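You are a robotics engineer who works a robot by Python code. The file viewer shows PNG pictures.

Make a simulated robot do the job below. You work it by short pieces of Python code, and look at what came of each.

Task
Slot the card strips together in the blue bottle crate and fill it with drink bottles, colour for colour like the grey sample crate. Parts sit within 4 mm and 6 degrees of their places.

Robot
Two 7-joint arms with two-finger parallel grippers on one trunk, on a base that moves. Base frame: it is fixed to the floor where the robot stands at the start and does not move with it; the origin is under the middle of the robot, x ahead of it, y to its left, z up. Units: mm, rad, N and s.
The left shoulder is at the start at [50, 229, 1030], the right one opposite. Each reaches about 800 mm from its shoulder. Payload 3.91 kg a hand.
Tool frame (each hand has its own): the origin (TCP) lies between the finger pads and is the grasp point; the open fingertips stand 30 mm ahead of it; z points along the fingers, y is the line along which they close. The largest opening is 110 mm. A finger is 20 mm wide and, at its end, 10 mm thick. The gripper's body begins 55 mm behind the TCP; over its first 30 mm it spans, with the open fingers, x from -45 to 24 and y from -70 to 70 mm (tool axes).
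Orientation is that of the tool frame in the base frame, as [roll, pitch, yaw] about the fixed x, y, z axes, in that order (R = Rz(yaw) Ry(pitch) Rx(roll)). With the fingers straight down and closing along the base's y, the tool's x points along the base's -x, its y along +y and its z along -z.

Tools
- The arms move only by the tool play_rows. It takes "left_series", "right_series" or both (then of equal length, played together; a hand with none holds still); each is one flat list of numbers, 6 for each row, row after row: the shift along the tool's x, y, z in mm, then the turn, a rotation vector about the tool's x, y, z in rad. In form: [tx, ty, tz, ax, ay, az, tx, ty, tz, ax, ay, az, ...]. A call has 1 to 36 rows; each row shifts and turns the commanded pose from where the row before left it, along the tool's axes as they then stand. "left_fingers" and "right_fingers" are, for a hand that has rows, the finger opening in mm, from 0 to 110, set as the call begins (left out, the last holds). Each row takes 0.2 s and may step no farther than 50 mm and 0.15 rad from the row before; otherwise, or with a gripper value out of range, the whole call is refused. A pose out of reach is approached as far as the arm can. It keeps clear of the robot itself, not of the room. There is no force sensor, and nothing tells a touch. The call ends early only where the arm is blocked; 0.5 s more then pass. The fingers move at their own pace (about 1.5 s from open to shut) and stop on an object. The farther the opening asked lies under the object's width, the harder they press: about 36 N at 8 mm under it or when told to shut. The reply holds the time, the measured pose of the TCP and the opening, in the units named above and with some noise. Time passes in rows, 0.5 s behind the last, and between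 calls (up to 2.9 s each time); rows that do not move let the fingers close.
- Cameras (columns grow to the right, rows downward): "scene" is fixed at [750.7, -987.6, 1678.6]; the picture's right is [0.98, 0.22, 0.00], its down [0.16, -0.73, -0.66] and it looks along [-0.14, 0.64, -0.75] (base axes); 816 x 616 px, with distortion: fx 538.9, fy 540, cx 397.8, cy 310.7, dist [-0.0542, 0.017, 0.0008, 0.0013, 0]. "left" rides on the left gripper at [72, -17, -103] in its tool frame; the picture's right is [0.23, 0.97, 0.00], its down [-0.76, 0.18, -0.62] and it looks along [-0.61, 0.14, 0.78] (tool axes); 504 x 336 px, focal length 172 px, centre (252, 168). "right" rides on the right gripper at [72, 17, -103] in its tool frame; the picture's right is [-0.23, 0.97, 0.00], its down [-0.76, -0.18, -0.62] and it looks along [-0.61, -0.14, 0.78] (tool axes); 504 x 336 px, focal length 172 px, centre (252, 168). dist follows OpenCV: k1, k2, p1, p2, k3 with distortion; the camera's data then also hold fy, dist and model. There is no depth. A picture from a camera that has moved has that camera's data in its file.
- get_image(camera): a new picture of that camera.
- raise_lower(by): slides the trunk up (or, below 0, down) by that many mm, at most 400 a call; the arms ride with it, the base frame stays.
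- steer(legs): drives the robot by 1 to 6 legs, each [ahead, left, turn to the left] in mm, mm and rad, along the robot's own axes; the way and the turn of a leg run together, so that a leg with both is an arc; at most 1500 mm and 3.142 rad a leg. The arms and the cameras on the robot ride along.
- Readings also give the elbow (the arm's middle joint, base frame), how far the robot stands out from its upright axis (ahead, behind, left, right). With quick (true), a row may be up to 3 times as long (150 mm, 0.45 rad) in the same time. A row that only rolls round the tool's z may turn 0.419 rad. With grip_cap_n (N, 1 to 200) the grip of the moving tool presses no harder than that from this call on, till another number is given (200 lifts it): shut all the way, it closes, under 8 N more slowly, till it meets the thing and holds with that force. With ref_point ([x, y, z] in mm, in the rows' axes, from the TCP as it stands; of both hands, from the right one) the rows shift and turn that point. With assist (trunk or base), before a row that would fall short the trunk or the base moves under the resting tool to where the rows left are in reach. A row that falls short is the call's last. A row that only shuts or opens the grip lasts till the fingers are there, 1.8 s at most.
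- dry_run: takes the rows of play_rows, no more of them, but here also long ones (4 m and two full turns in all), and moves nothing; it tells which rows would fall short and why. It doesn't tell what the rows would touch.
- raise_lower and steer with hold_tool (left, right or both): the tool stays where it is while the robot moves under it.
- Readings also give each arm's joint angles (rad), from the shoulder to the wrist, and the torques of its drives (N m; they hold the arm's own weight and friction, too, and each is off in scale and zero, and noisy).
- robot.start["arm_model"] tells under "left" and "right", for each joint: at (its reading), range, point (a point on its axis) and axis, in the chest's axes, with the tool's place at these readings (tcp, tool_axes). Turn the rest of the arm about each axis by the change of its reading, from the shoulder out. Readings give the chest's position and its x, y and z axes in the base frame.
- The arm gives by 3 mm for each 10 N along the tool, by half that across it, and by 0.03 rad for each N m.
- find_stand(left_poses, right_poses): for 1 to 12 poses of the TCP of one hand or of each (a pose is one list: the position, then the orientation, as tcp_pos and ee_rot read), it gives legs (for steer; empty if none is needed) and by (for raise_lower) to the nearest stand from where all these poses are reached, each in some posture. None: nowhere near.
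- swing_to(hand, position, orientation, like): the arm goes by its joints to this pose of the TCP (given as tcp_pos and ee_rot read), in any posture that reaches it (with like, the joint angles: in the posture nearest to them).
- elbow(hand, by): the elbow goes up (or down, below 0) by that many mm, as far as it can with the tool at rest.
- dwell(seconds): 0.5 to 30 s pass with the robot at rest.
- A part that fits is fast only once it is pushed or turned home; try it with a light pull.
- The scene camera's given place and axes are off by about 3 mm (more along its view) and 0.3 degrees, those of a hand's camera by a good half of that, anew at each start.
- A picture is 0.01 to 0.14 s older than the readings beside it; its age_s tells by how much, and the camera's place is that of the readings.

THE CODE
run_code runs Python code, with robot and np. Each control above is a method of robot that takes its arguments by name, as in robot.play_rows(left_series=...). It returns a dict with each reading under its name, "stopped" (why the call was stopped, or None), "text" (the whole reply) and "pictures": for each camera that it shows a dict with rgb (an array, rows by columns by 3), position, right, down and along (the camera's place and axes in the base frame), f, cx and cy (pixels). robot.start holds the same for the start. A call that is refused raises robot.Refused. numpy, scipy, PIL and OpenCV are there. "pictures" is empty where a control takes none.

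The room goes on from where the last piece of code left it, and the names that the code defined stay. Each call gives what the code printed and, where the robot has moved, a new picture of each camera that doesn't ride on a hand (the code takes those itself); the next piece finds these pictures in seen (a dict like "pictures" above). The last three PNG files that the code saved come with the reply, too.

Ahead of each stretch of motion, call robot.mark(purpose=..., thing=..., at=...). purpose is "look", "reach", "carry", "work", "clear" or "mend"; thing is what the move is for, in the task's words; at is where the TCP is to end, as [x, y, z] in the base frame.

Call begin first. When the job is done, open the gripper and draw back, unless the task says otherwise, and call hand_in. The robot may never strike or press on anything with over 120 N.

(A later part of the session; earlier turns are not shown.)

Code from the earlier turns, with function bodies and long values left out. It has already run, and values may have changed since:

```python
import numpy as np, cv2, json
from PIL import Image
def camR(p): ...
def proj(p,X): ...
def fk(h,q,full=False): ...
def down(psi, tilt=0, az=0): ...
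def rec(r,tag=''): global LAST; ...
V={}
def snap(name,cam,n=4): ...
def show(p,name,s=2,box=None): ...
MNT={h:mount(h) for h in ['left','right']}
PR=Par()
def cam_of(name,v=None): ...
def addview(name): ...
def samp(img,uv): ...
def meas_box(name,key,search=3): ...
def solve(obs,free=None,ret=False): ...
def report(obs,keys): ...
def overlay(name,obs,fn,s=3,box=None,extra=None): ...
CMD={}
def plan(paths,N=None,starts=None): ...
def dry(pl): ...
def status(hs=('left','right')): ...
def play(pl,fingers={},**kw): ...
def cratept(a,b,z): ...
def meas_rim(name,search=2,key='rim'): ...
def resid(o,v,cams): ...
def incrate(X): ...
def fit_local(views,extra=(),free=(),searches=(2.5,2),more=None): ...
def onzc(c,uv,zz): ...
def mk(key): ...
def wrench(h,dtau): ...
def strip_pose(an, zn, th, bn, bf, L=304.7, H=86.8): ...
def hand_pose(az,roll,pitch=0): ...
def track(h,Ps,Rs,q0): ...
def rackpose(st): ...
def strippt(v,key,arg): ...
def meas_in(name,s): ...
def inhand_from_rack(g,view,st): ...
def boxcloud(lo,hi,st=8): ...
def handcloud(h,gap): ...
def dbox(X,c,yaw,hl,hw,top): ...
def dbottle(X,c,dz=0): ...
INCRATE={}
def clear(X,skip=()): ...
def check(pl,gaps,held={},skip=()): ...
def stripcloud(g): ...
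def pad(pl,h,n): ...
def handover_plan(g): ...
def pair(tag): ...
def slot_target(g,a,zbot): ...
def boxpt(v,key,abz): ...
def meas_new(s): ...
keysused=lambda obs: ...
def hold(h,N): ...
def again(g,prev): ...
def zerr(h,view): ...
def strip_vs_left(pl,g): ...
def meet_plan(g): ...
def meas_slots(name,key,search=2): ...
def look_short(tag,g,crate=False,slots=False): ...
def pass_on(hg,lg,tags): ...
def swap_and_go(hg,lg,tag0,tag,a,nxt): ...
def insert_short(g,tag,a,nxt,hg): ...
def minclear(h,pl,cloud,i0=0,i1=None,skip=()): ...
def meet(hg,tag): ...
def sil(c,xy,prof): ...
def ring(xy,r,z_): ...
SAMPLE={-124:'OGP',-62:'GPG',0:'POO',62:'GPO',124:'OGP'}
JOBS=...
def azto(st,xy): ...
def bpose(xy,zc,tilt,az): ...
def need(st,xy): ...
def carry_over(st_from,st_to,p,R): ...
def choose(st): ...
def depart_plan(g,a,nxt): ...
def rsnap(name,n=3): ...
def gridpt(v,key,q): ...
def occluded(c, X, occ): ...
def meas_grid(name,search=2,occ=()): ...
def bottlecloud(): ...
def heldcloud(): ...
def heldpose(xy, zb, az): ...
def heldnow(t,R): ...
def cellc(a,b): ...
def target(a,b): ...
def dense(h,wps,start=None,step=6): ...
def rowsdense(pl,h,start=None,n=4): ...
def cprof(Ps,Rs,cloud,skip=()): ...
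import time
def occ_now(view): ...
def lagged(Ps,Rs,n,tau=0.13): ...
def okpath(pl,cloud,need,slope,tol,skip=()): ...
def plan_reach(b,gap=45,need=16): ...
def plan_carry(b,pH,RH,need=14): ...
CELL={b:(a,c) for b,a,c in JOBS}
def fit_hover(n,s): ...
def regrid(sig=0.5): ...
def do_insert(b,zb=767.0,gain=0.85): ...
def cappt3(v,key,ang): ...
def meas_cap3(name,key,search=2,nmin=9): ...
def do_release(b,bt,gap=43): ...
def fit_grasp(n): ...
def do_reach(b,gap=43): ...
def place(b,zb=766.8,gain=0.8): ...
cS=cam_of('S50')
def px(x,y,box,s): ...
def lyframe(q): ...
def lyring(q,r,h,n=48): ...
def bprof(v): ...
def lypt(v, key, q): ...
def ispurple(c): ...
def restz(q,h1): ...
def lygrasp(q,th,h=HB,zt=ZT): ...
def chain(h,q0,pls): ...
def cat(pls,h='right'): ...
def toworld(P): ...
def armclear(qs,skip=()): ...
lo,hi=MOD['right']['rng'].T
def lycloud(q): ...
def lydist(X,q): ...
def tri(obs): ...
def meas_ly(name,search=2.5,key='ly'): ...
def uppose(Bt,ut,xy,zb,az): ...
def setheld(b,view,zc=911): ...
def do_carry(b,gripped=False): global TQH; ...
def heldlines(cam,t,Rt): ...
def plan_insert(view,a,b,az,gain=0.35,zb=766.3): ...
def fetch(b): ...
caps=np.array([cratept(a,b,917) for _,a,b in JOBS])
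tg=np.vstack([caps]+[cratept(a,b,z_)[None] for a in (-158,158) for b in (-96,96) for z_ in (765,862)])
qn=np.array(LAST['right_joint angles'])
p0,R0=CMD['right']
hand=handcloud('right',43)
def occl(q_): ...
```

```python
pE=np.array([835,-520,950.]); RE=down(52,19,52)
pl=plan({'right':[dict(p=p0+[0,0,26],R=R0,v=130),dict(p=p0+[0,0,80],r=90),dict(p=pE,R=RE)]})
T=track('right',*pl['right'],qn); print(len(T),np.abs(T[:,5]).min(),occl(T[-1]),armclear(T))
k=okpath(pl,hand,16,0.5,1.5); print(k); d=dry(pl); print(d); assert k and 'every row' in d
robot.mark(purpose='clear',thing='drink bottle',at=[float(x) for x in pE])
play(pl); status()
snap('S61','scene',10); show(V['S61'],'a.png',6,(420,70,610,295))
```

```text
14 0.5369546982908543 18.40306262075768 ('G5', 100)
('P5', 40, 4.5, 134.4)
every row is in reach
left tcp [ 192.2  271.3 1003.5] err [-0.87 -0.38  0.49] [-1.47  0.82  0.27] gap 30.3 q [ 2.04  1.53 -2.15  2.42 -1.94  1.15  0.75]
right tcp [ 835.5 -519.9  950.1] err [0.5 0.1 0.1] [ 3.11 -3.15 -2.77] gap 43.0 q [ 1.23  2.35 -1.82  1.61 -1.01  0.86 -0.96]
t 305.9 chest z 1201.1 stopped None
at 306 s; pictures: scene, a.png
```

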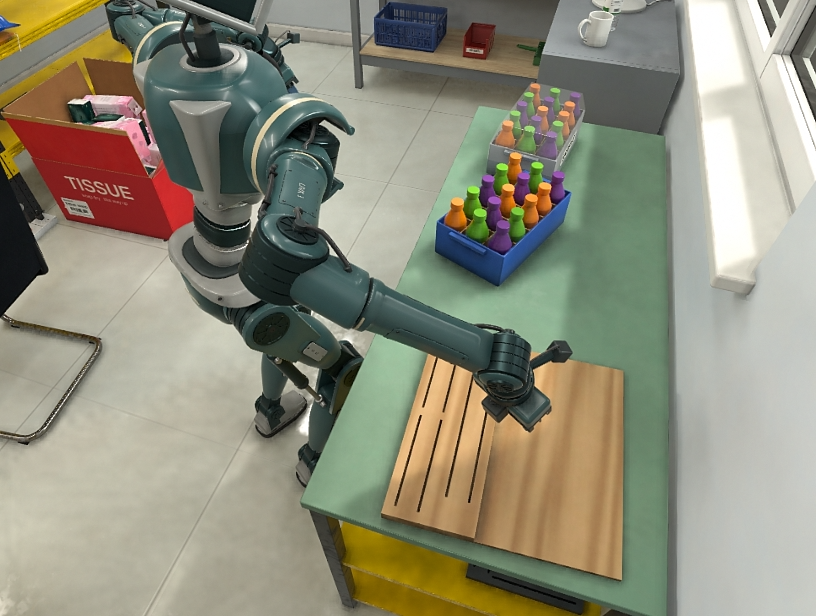

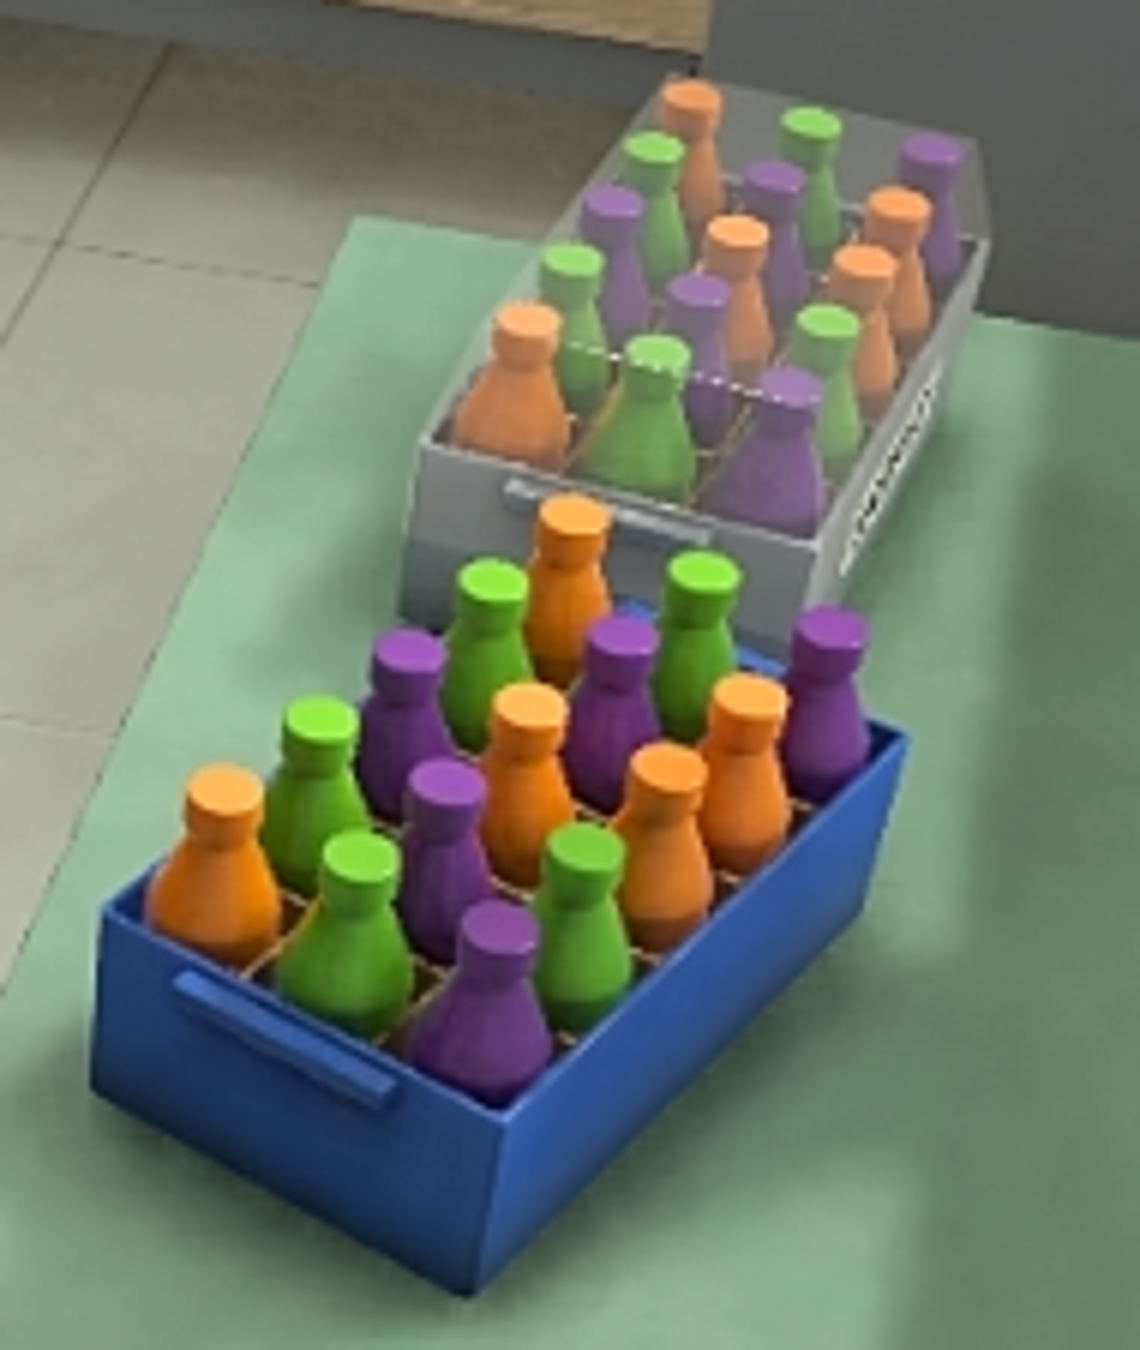

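```python
order=[j[0] for j in JOBS]; addview('R60'); V['R60']['gone']=V['R60']['gone']; fit_local(['R60'])
o2=meas_rim('S61')+meas_box('S61','crate',2); report(o2,['crate'])
for i,b in enumerate(order):
    k='c_'+b; a,c=CELL[b]; PR.add(k,np.r_[INCRATE[b],917],[4,4,3])
    views=['S61','R60']+['Rh'+x for x in order[i+1:]]+['Ri'+x for x in order[i+1:]]
    views=[n for n in views if n in V and (n[0]=='S' or 'e_'+n in PR.v)]
    for s_ in (2.5,1.8):
        o=sum([meas_cap3(n,k,s_,17 if n[0]=='R' else 10) for n in views],[])
        o=[x for x in o if s_>2 or resid(x,PR.v,{x['view']:cam_of(x['view'])}).std()<0.9]
        solve(o,[k])
    q_=incrate(PR.v[k])[0]; col=samp(V['S61']['rgb'],proj(cS,PR.v[k]))[0]
    name='O' if col[0]>200 and col[2]<130 else ('G' if col[1]>col[0] else 'P')
    print(b,(a,c),'off',np.round(q_-[a,c,917],1),'dist',round(float(np.hypot(q_[0]-a,q_[1]-c)),1),'views',len(o),'colour',name,'sample',SAMPLE[a][c//62+1])
print('grid',PR.v['grid'][:6]-[-93,-31,31,93,-31,31],'crate start',PR.v['crate0'][:3],'now',PR.v['crate'][:3])
d=np.abs(V['S61']['rgb'].astype(int)-V['S0']['rgb'].astype(int)).max(2); Image.fromarray(np.clip(d*3,0,255).astype(np.uint8)).resize((1224,924)).save('a.png')
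```

```text
crate [781.46 104.23  61.84 315.43 191.79  98.74] +- None
S61 rim:-0.31/0.07 rim:-0.13/0.16 crate:0.26/0.08 crate:0.03/0.05 crate:-0.08/0.06 crate:0.09/0.09
O1 (124, -62) off [ 0.9 -0.3  0.8] dist 1.0 views 17 colour O sample O
G1 (124, 0) off [0.1 1.3 0.5] dist 1.3 views 11 colour G sample G
P1 (124, 62) off [ 0.8 -0.5 -0.5] dist 1.0 views 6 colour P sample P
G2 (62, -62) off [-0.7  0.9  0.1] dist 1.2 views 16 colour G sample G
P2 (62, 0) off [ 1.5 -0.3  0. ] dist 1.5 views 13 colour P sample P
O2 (62, 62) off [-0.5 -1.9 -0.5] dist 1.9 views 8 colour O sample O
O3 (0, 0) off [-1.8 -2.4  0.8] dist 3.0 views 10 colour O sample O
P4 (0, -62) off [-2.4  2.1 -0.2] dist 3.2 views 12 colour P sample P
O3b (0, 62) off [-0.1 -2.1 -0.9] dist 2.1 views 8 colour O sample O
G3 (-62, -62) off [-1.4  1.2 -0.5] dist 1.8 views 5 colour G sample G
P4b (-62, 0) off [-2.3 -0.4 -1.1] dist 2.3 views 5 colour P sample P
G4 (-62, 62) off [-1.3 -0.6 -1.6] dist 1.4 views 4 colour G sample G
O5 (-124, -62) off [-1.1  0.  -0.4] dist 1.1 views 1 colour O sample O
G5 (-124, 0) off [-0.   0.9 -0.7] dist 0.9 views 1 colour G sample G
P5 (-124, 62) off [-0.4  0.3 -1.7] dist 0.5 views 2 colour P sample P
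grid [-1.46 -1.68 -1.09 -1.01 -0.69 -0.83] crate start [781.06 102.18  62.15] now [781.46 104.23  61.84]
at 306 s; pictures: a.png
```

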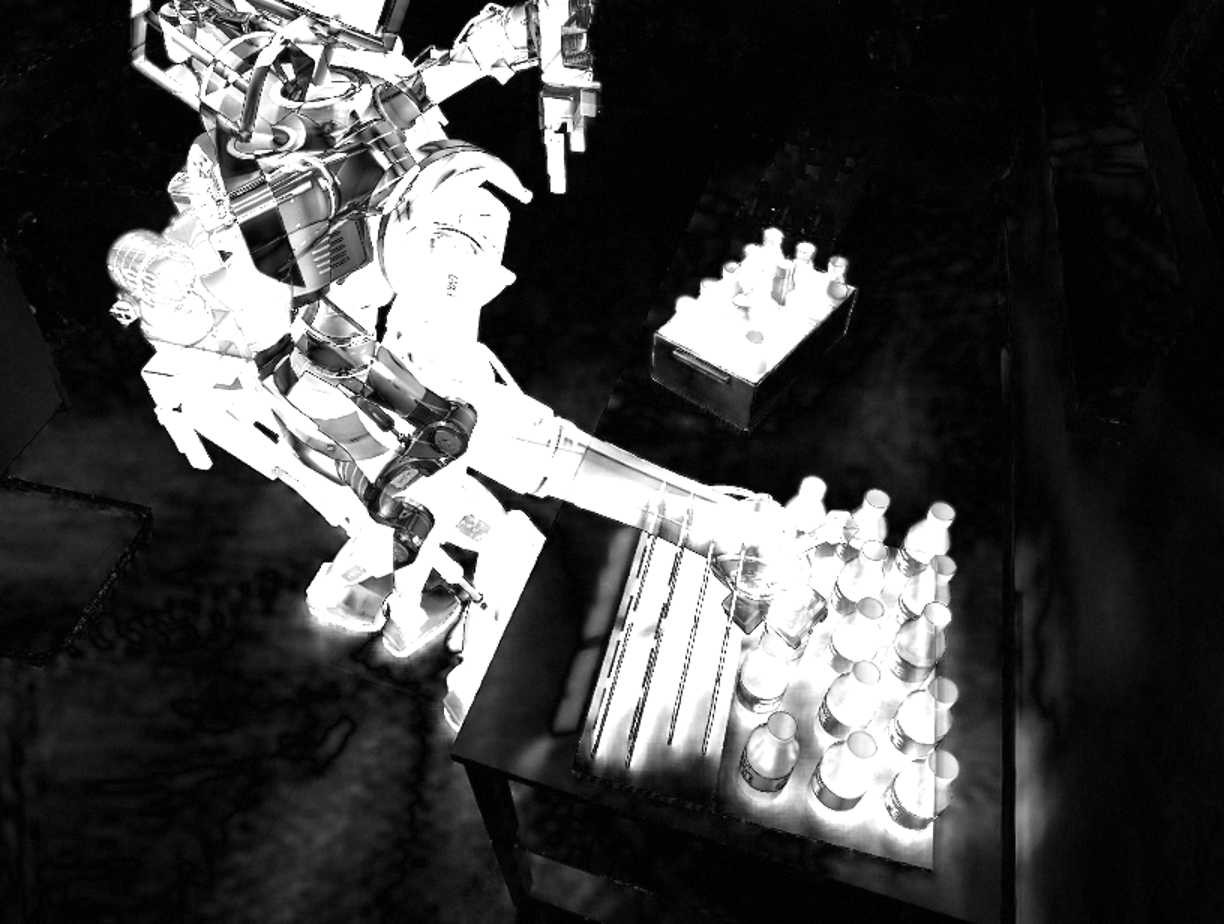

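```python
keep={k:v.copy() for k,v in PR.v.items()}
vs=[p_+x for x in order[5:] for p_ in ('Rh','Ri')]+['R60']
PR.add('crate',PR.v['crate'].copy(),[2,2,0.5,0.7,0.7,0.5])
for n in vs: PR.add('e_'+n,np.zeros(6),[1.0]*3+[0.8]*3)
for n in vs: PR.v['e_'+n]=keep['e_'+n].copy()
for b in order: PR.add('c_'+b,np.r_[keep['c_'+b][:2],917.0],[3,3,0.4])
obs=[]
for n in vs:
    cur=order.index(n[2:]) if n!='R60' else 15
    obs+=meas_box(n,'crate',1.8)+meas_rim(n,1.8)
    for b in order[:cur]: obs+=meas_cap3(n,'c_'+b,1.8,18)
cams={n:cam_of(n) for n in vs}; obs=[x for x in obs if resid(x,PR.v,cams).std()<0.6 and abs(resid(x,PR.v,cams).mean())<1.0]
print(len(obs)); t0=time.time(); solve(obs,['crate']+['e_'+n for n in vs]+['c_'+b for b in order]); print(time.time()-t0)
print(PR.v['crate'],PR.sd['crate'])
for b in order:
    a,c=CELL[b]; q_=incrate(PR.v['c_'+b])[0]; print(b,np.round(q_-[a,c,917],1),round(float(np.hypot(q_[0]-a,q_[1]-c)),1),PR.sd['c_'+b][:2].round(2),sum(x['key']=='c_'+b for x in obs))
overlay('RiG3',obs,'a.png',5,(130,0,400,200),extra=[np.array([cratept(a-5,c,917),cratept(a+5,c,917)]) for a,c in CELL.values()]+[np.array([cratept(a,c-5,917),cratept(a,c+5,917)]) for a,c in CELL.values()])
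overlay('RhP4b',obs,'b.png',6,(120,30,350,190),extra=[ring(cratept(a,c,0),15,917) for b,(a,c) in CELL.items() if order.index(b)<9])
```

```text
147
5.76269006729126
[780.9  104.31  61.77 315.67 192.31  98.29] [0.22 0.22 0.02 0.31 0.2  0.2 ]
O1 [ 0.9 -0.6  0.2] 1.1 [0.26 0.34] 6
G1 [0.2 1.2 0.1] 1.2 [0.25 0.32] 6
P1 [ 0.8 -0.4 -0.4] 0.9 [0.26 0.29] 4
G2 [-0.7  1.1  0.1] 1.3 [0.23 0.26] 15
P2 [ 1.6 -0.1  0.1] 1.6 [0.22 0.25] 11
O2 [-0.7 -1.6  0.1] 1.7 [0.25 0.28] 5
O3 [-1.7 -2.3  0.5] 2.9 [0.23 0.24] 8
P4 [-2.3  2.3 -0.2] 3.2 [0.24 0.26] 9
O3b [-0.1 -1.9  0. ] 1.9 [0.26 0.28] 4
G3 [-1.3  1.4 -0.1] 1.9 [0.28 0.29] 4
P4b [-2.1  0.2 -0.1] 2.1 [0.27 0.32] 2
G4 [-1.2 -0.  -0. ] 1.2 [0.33 0.35] 1
O5 [-0.9  0.7  0. ] 1.2 [3. 3.] 0
G5 [0.2 1.5 0. ] 1.6 [3. 3.] 0
P5 [-0.1  1.   0. ] 1.0 [3. 3.] 0
at 306 s; pictures: a.png, b.png
```

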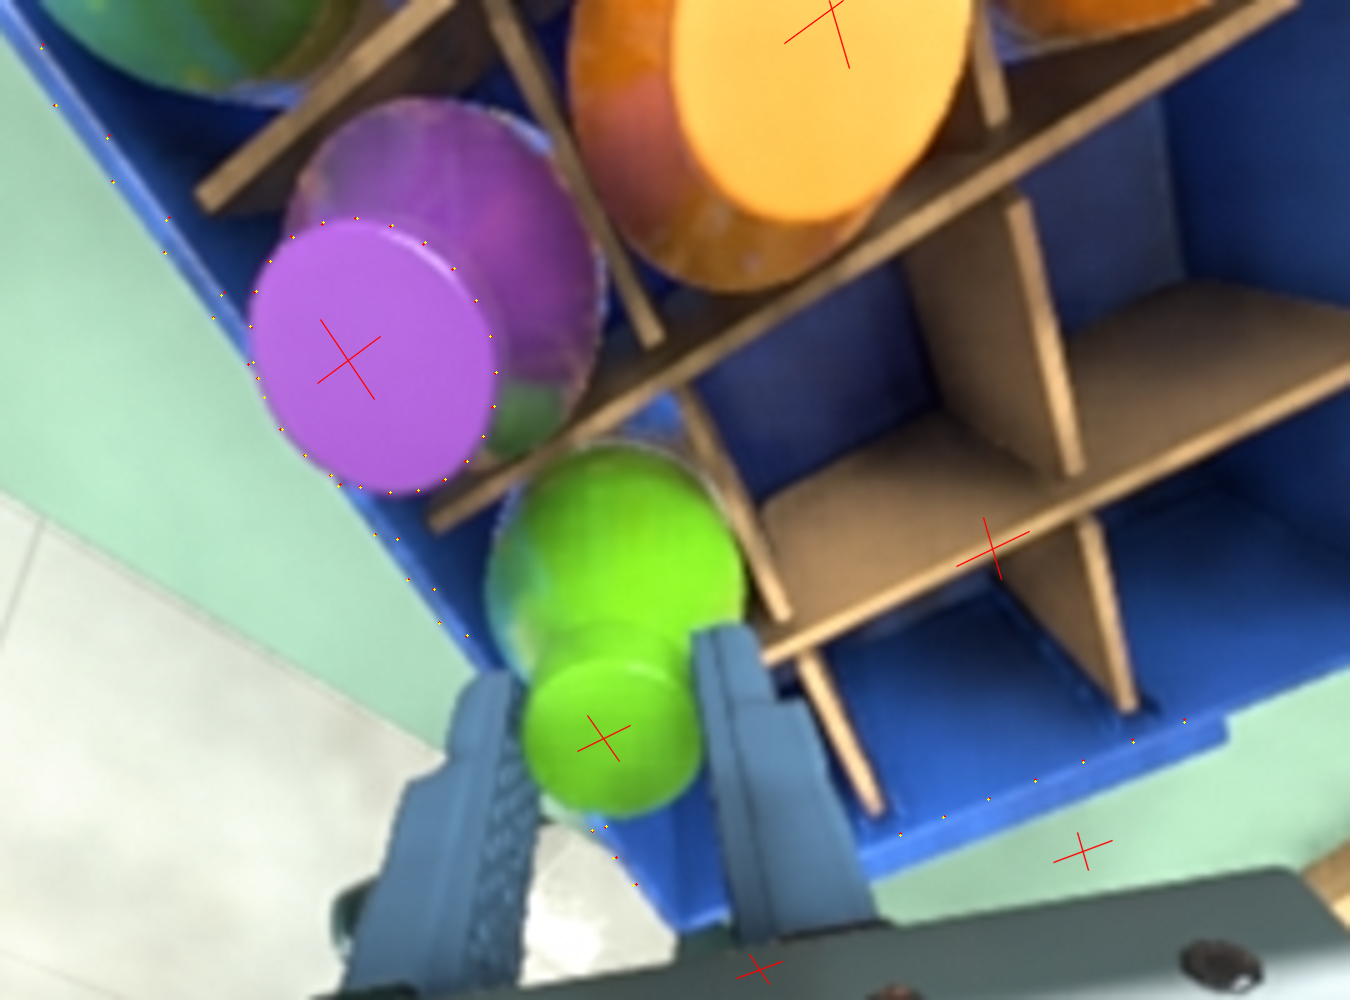

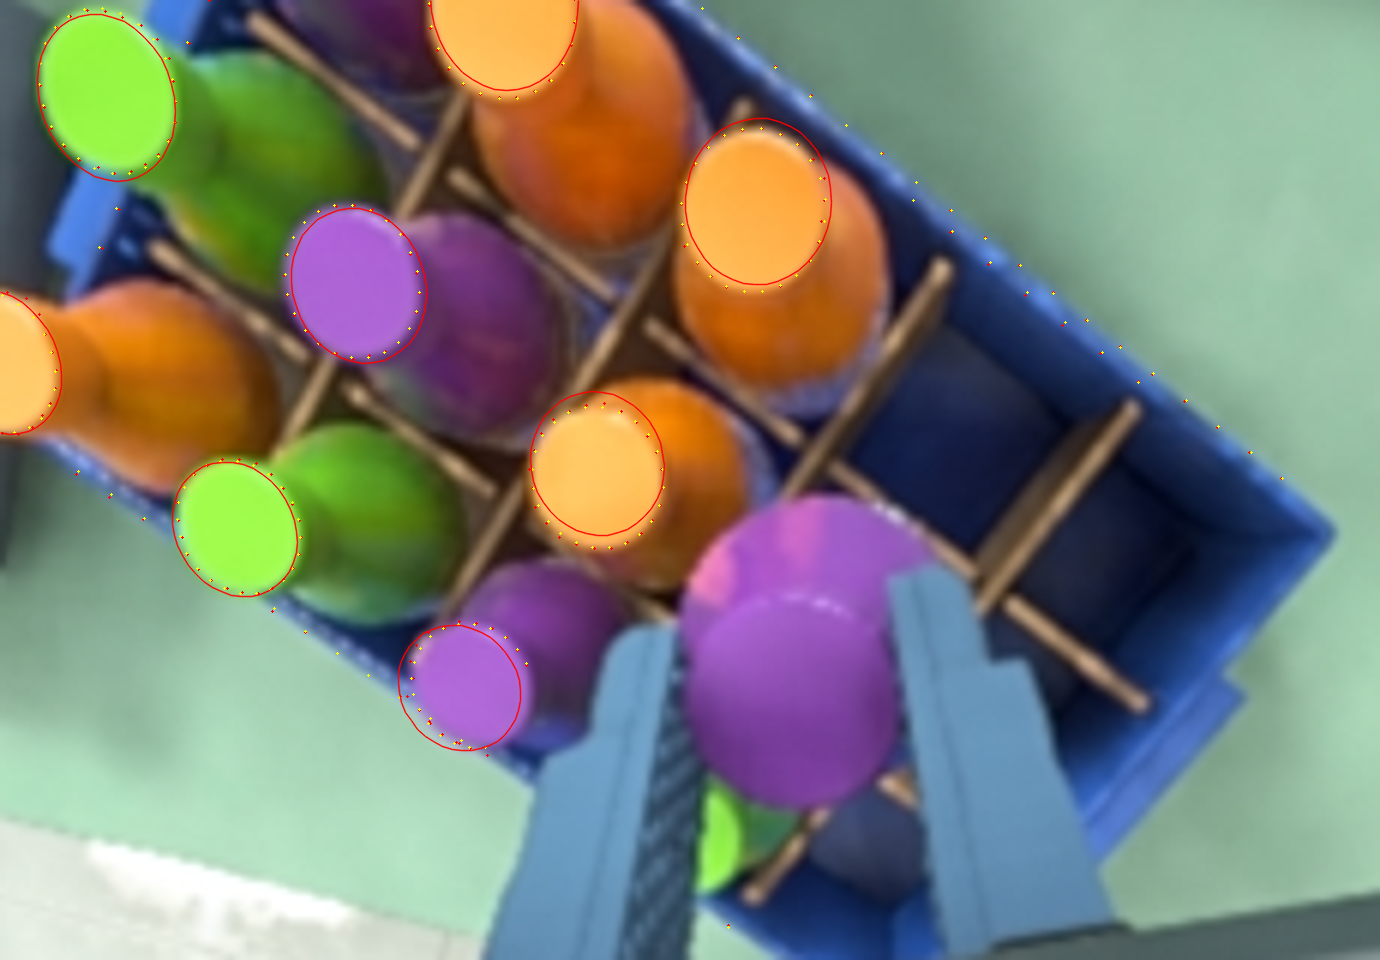

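Request:
hand_in()

```text
Handed in.
```

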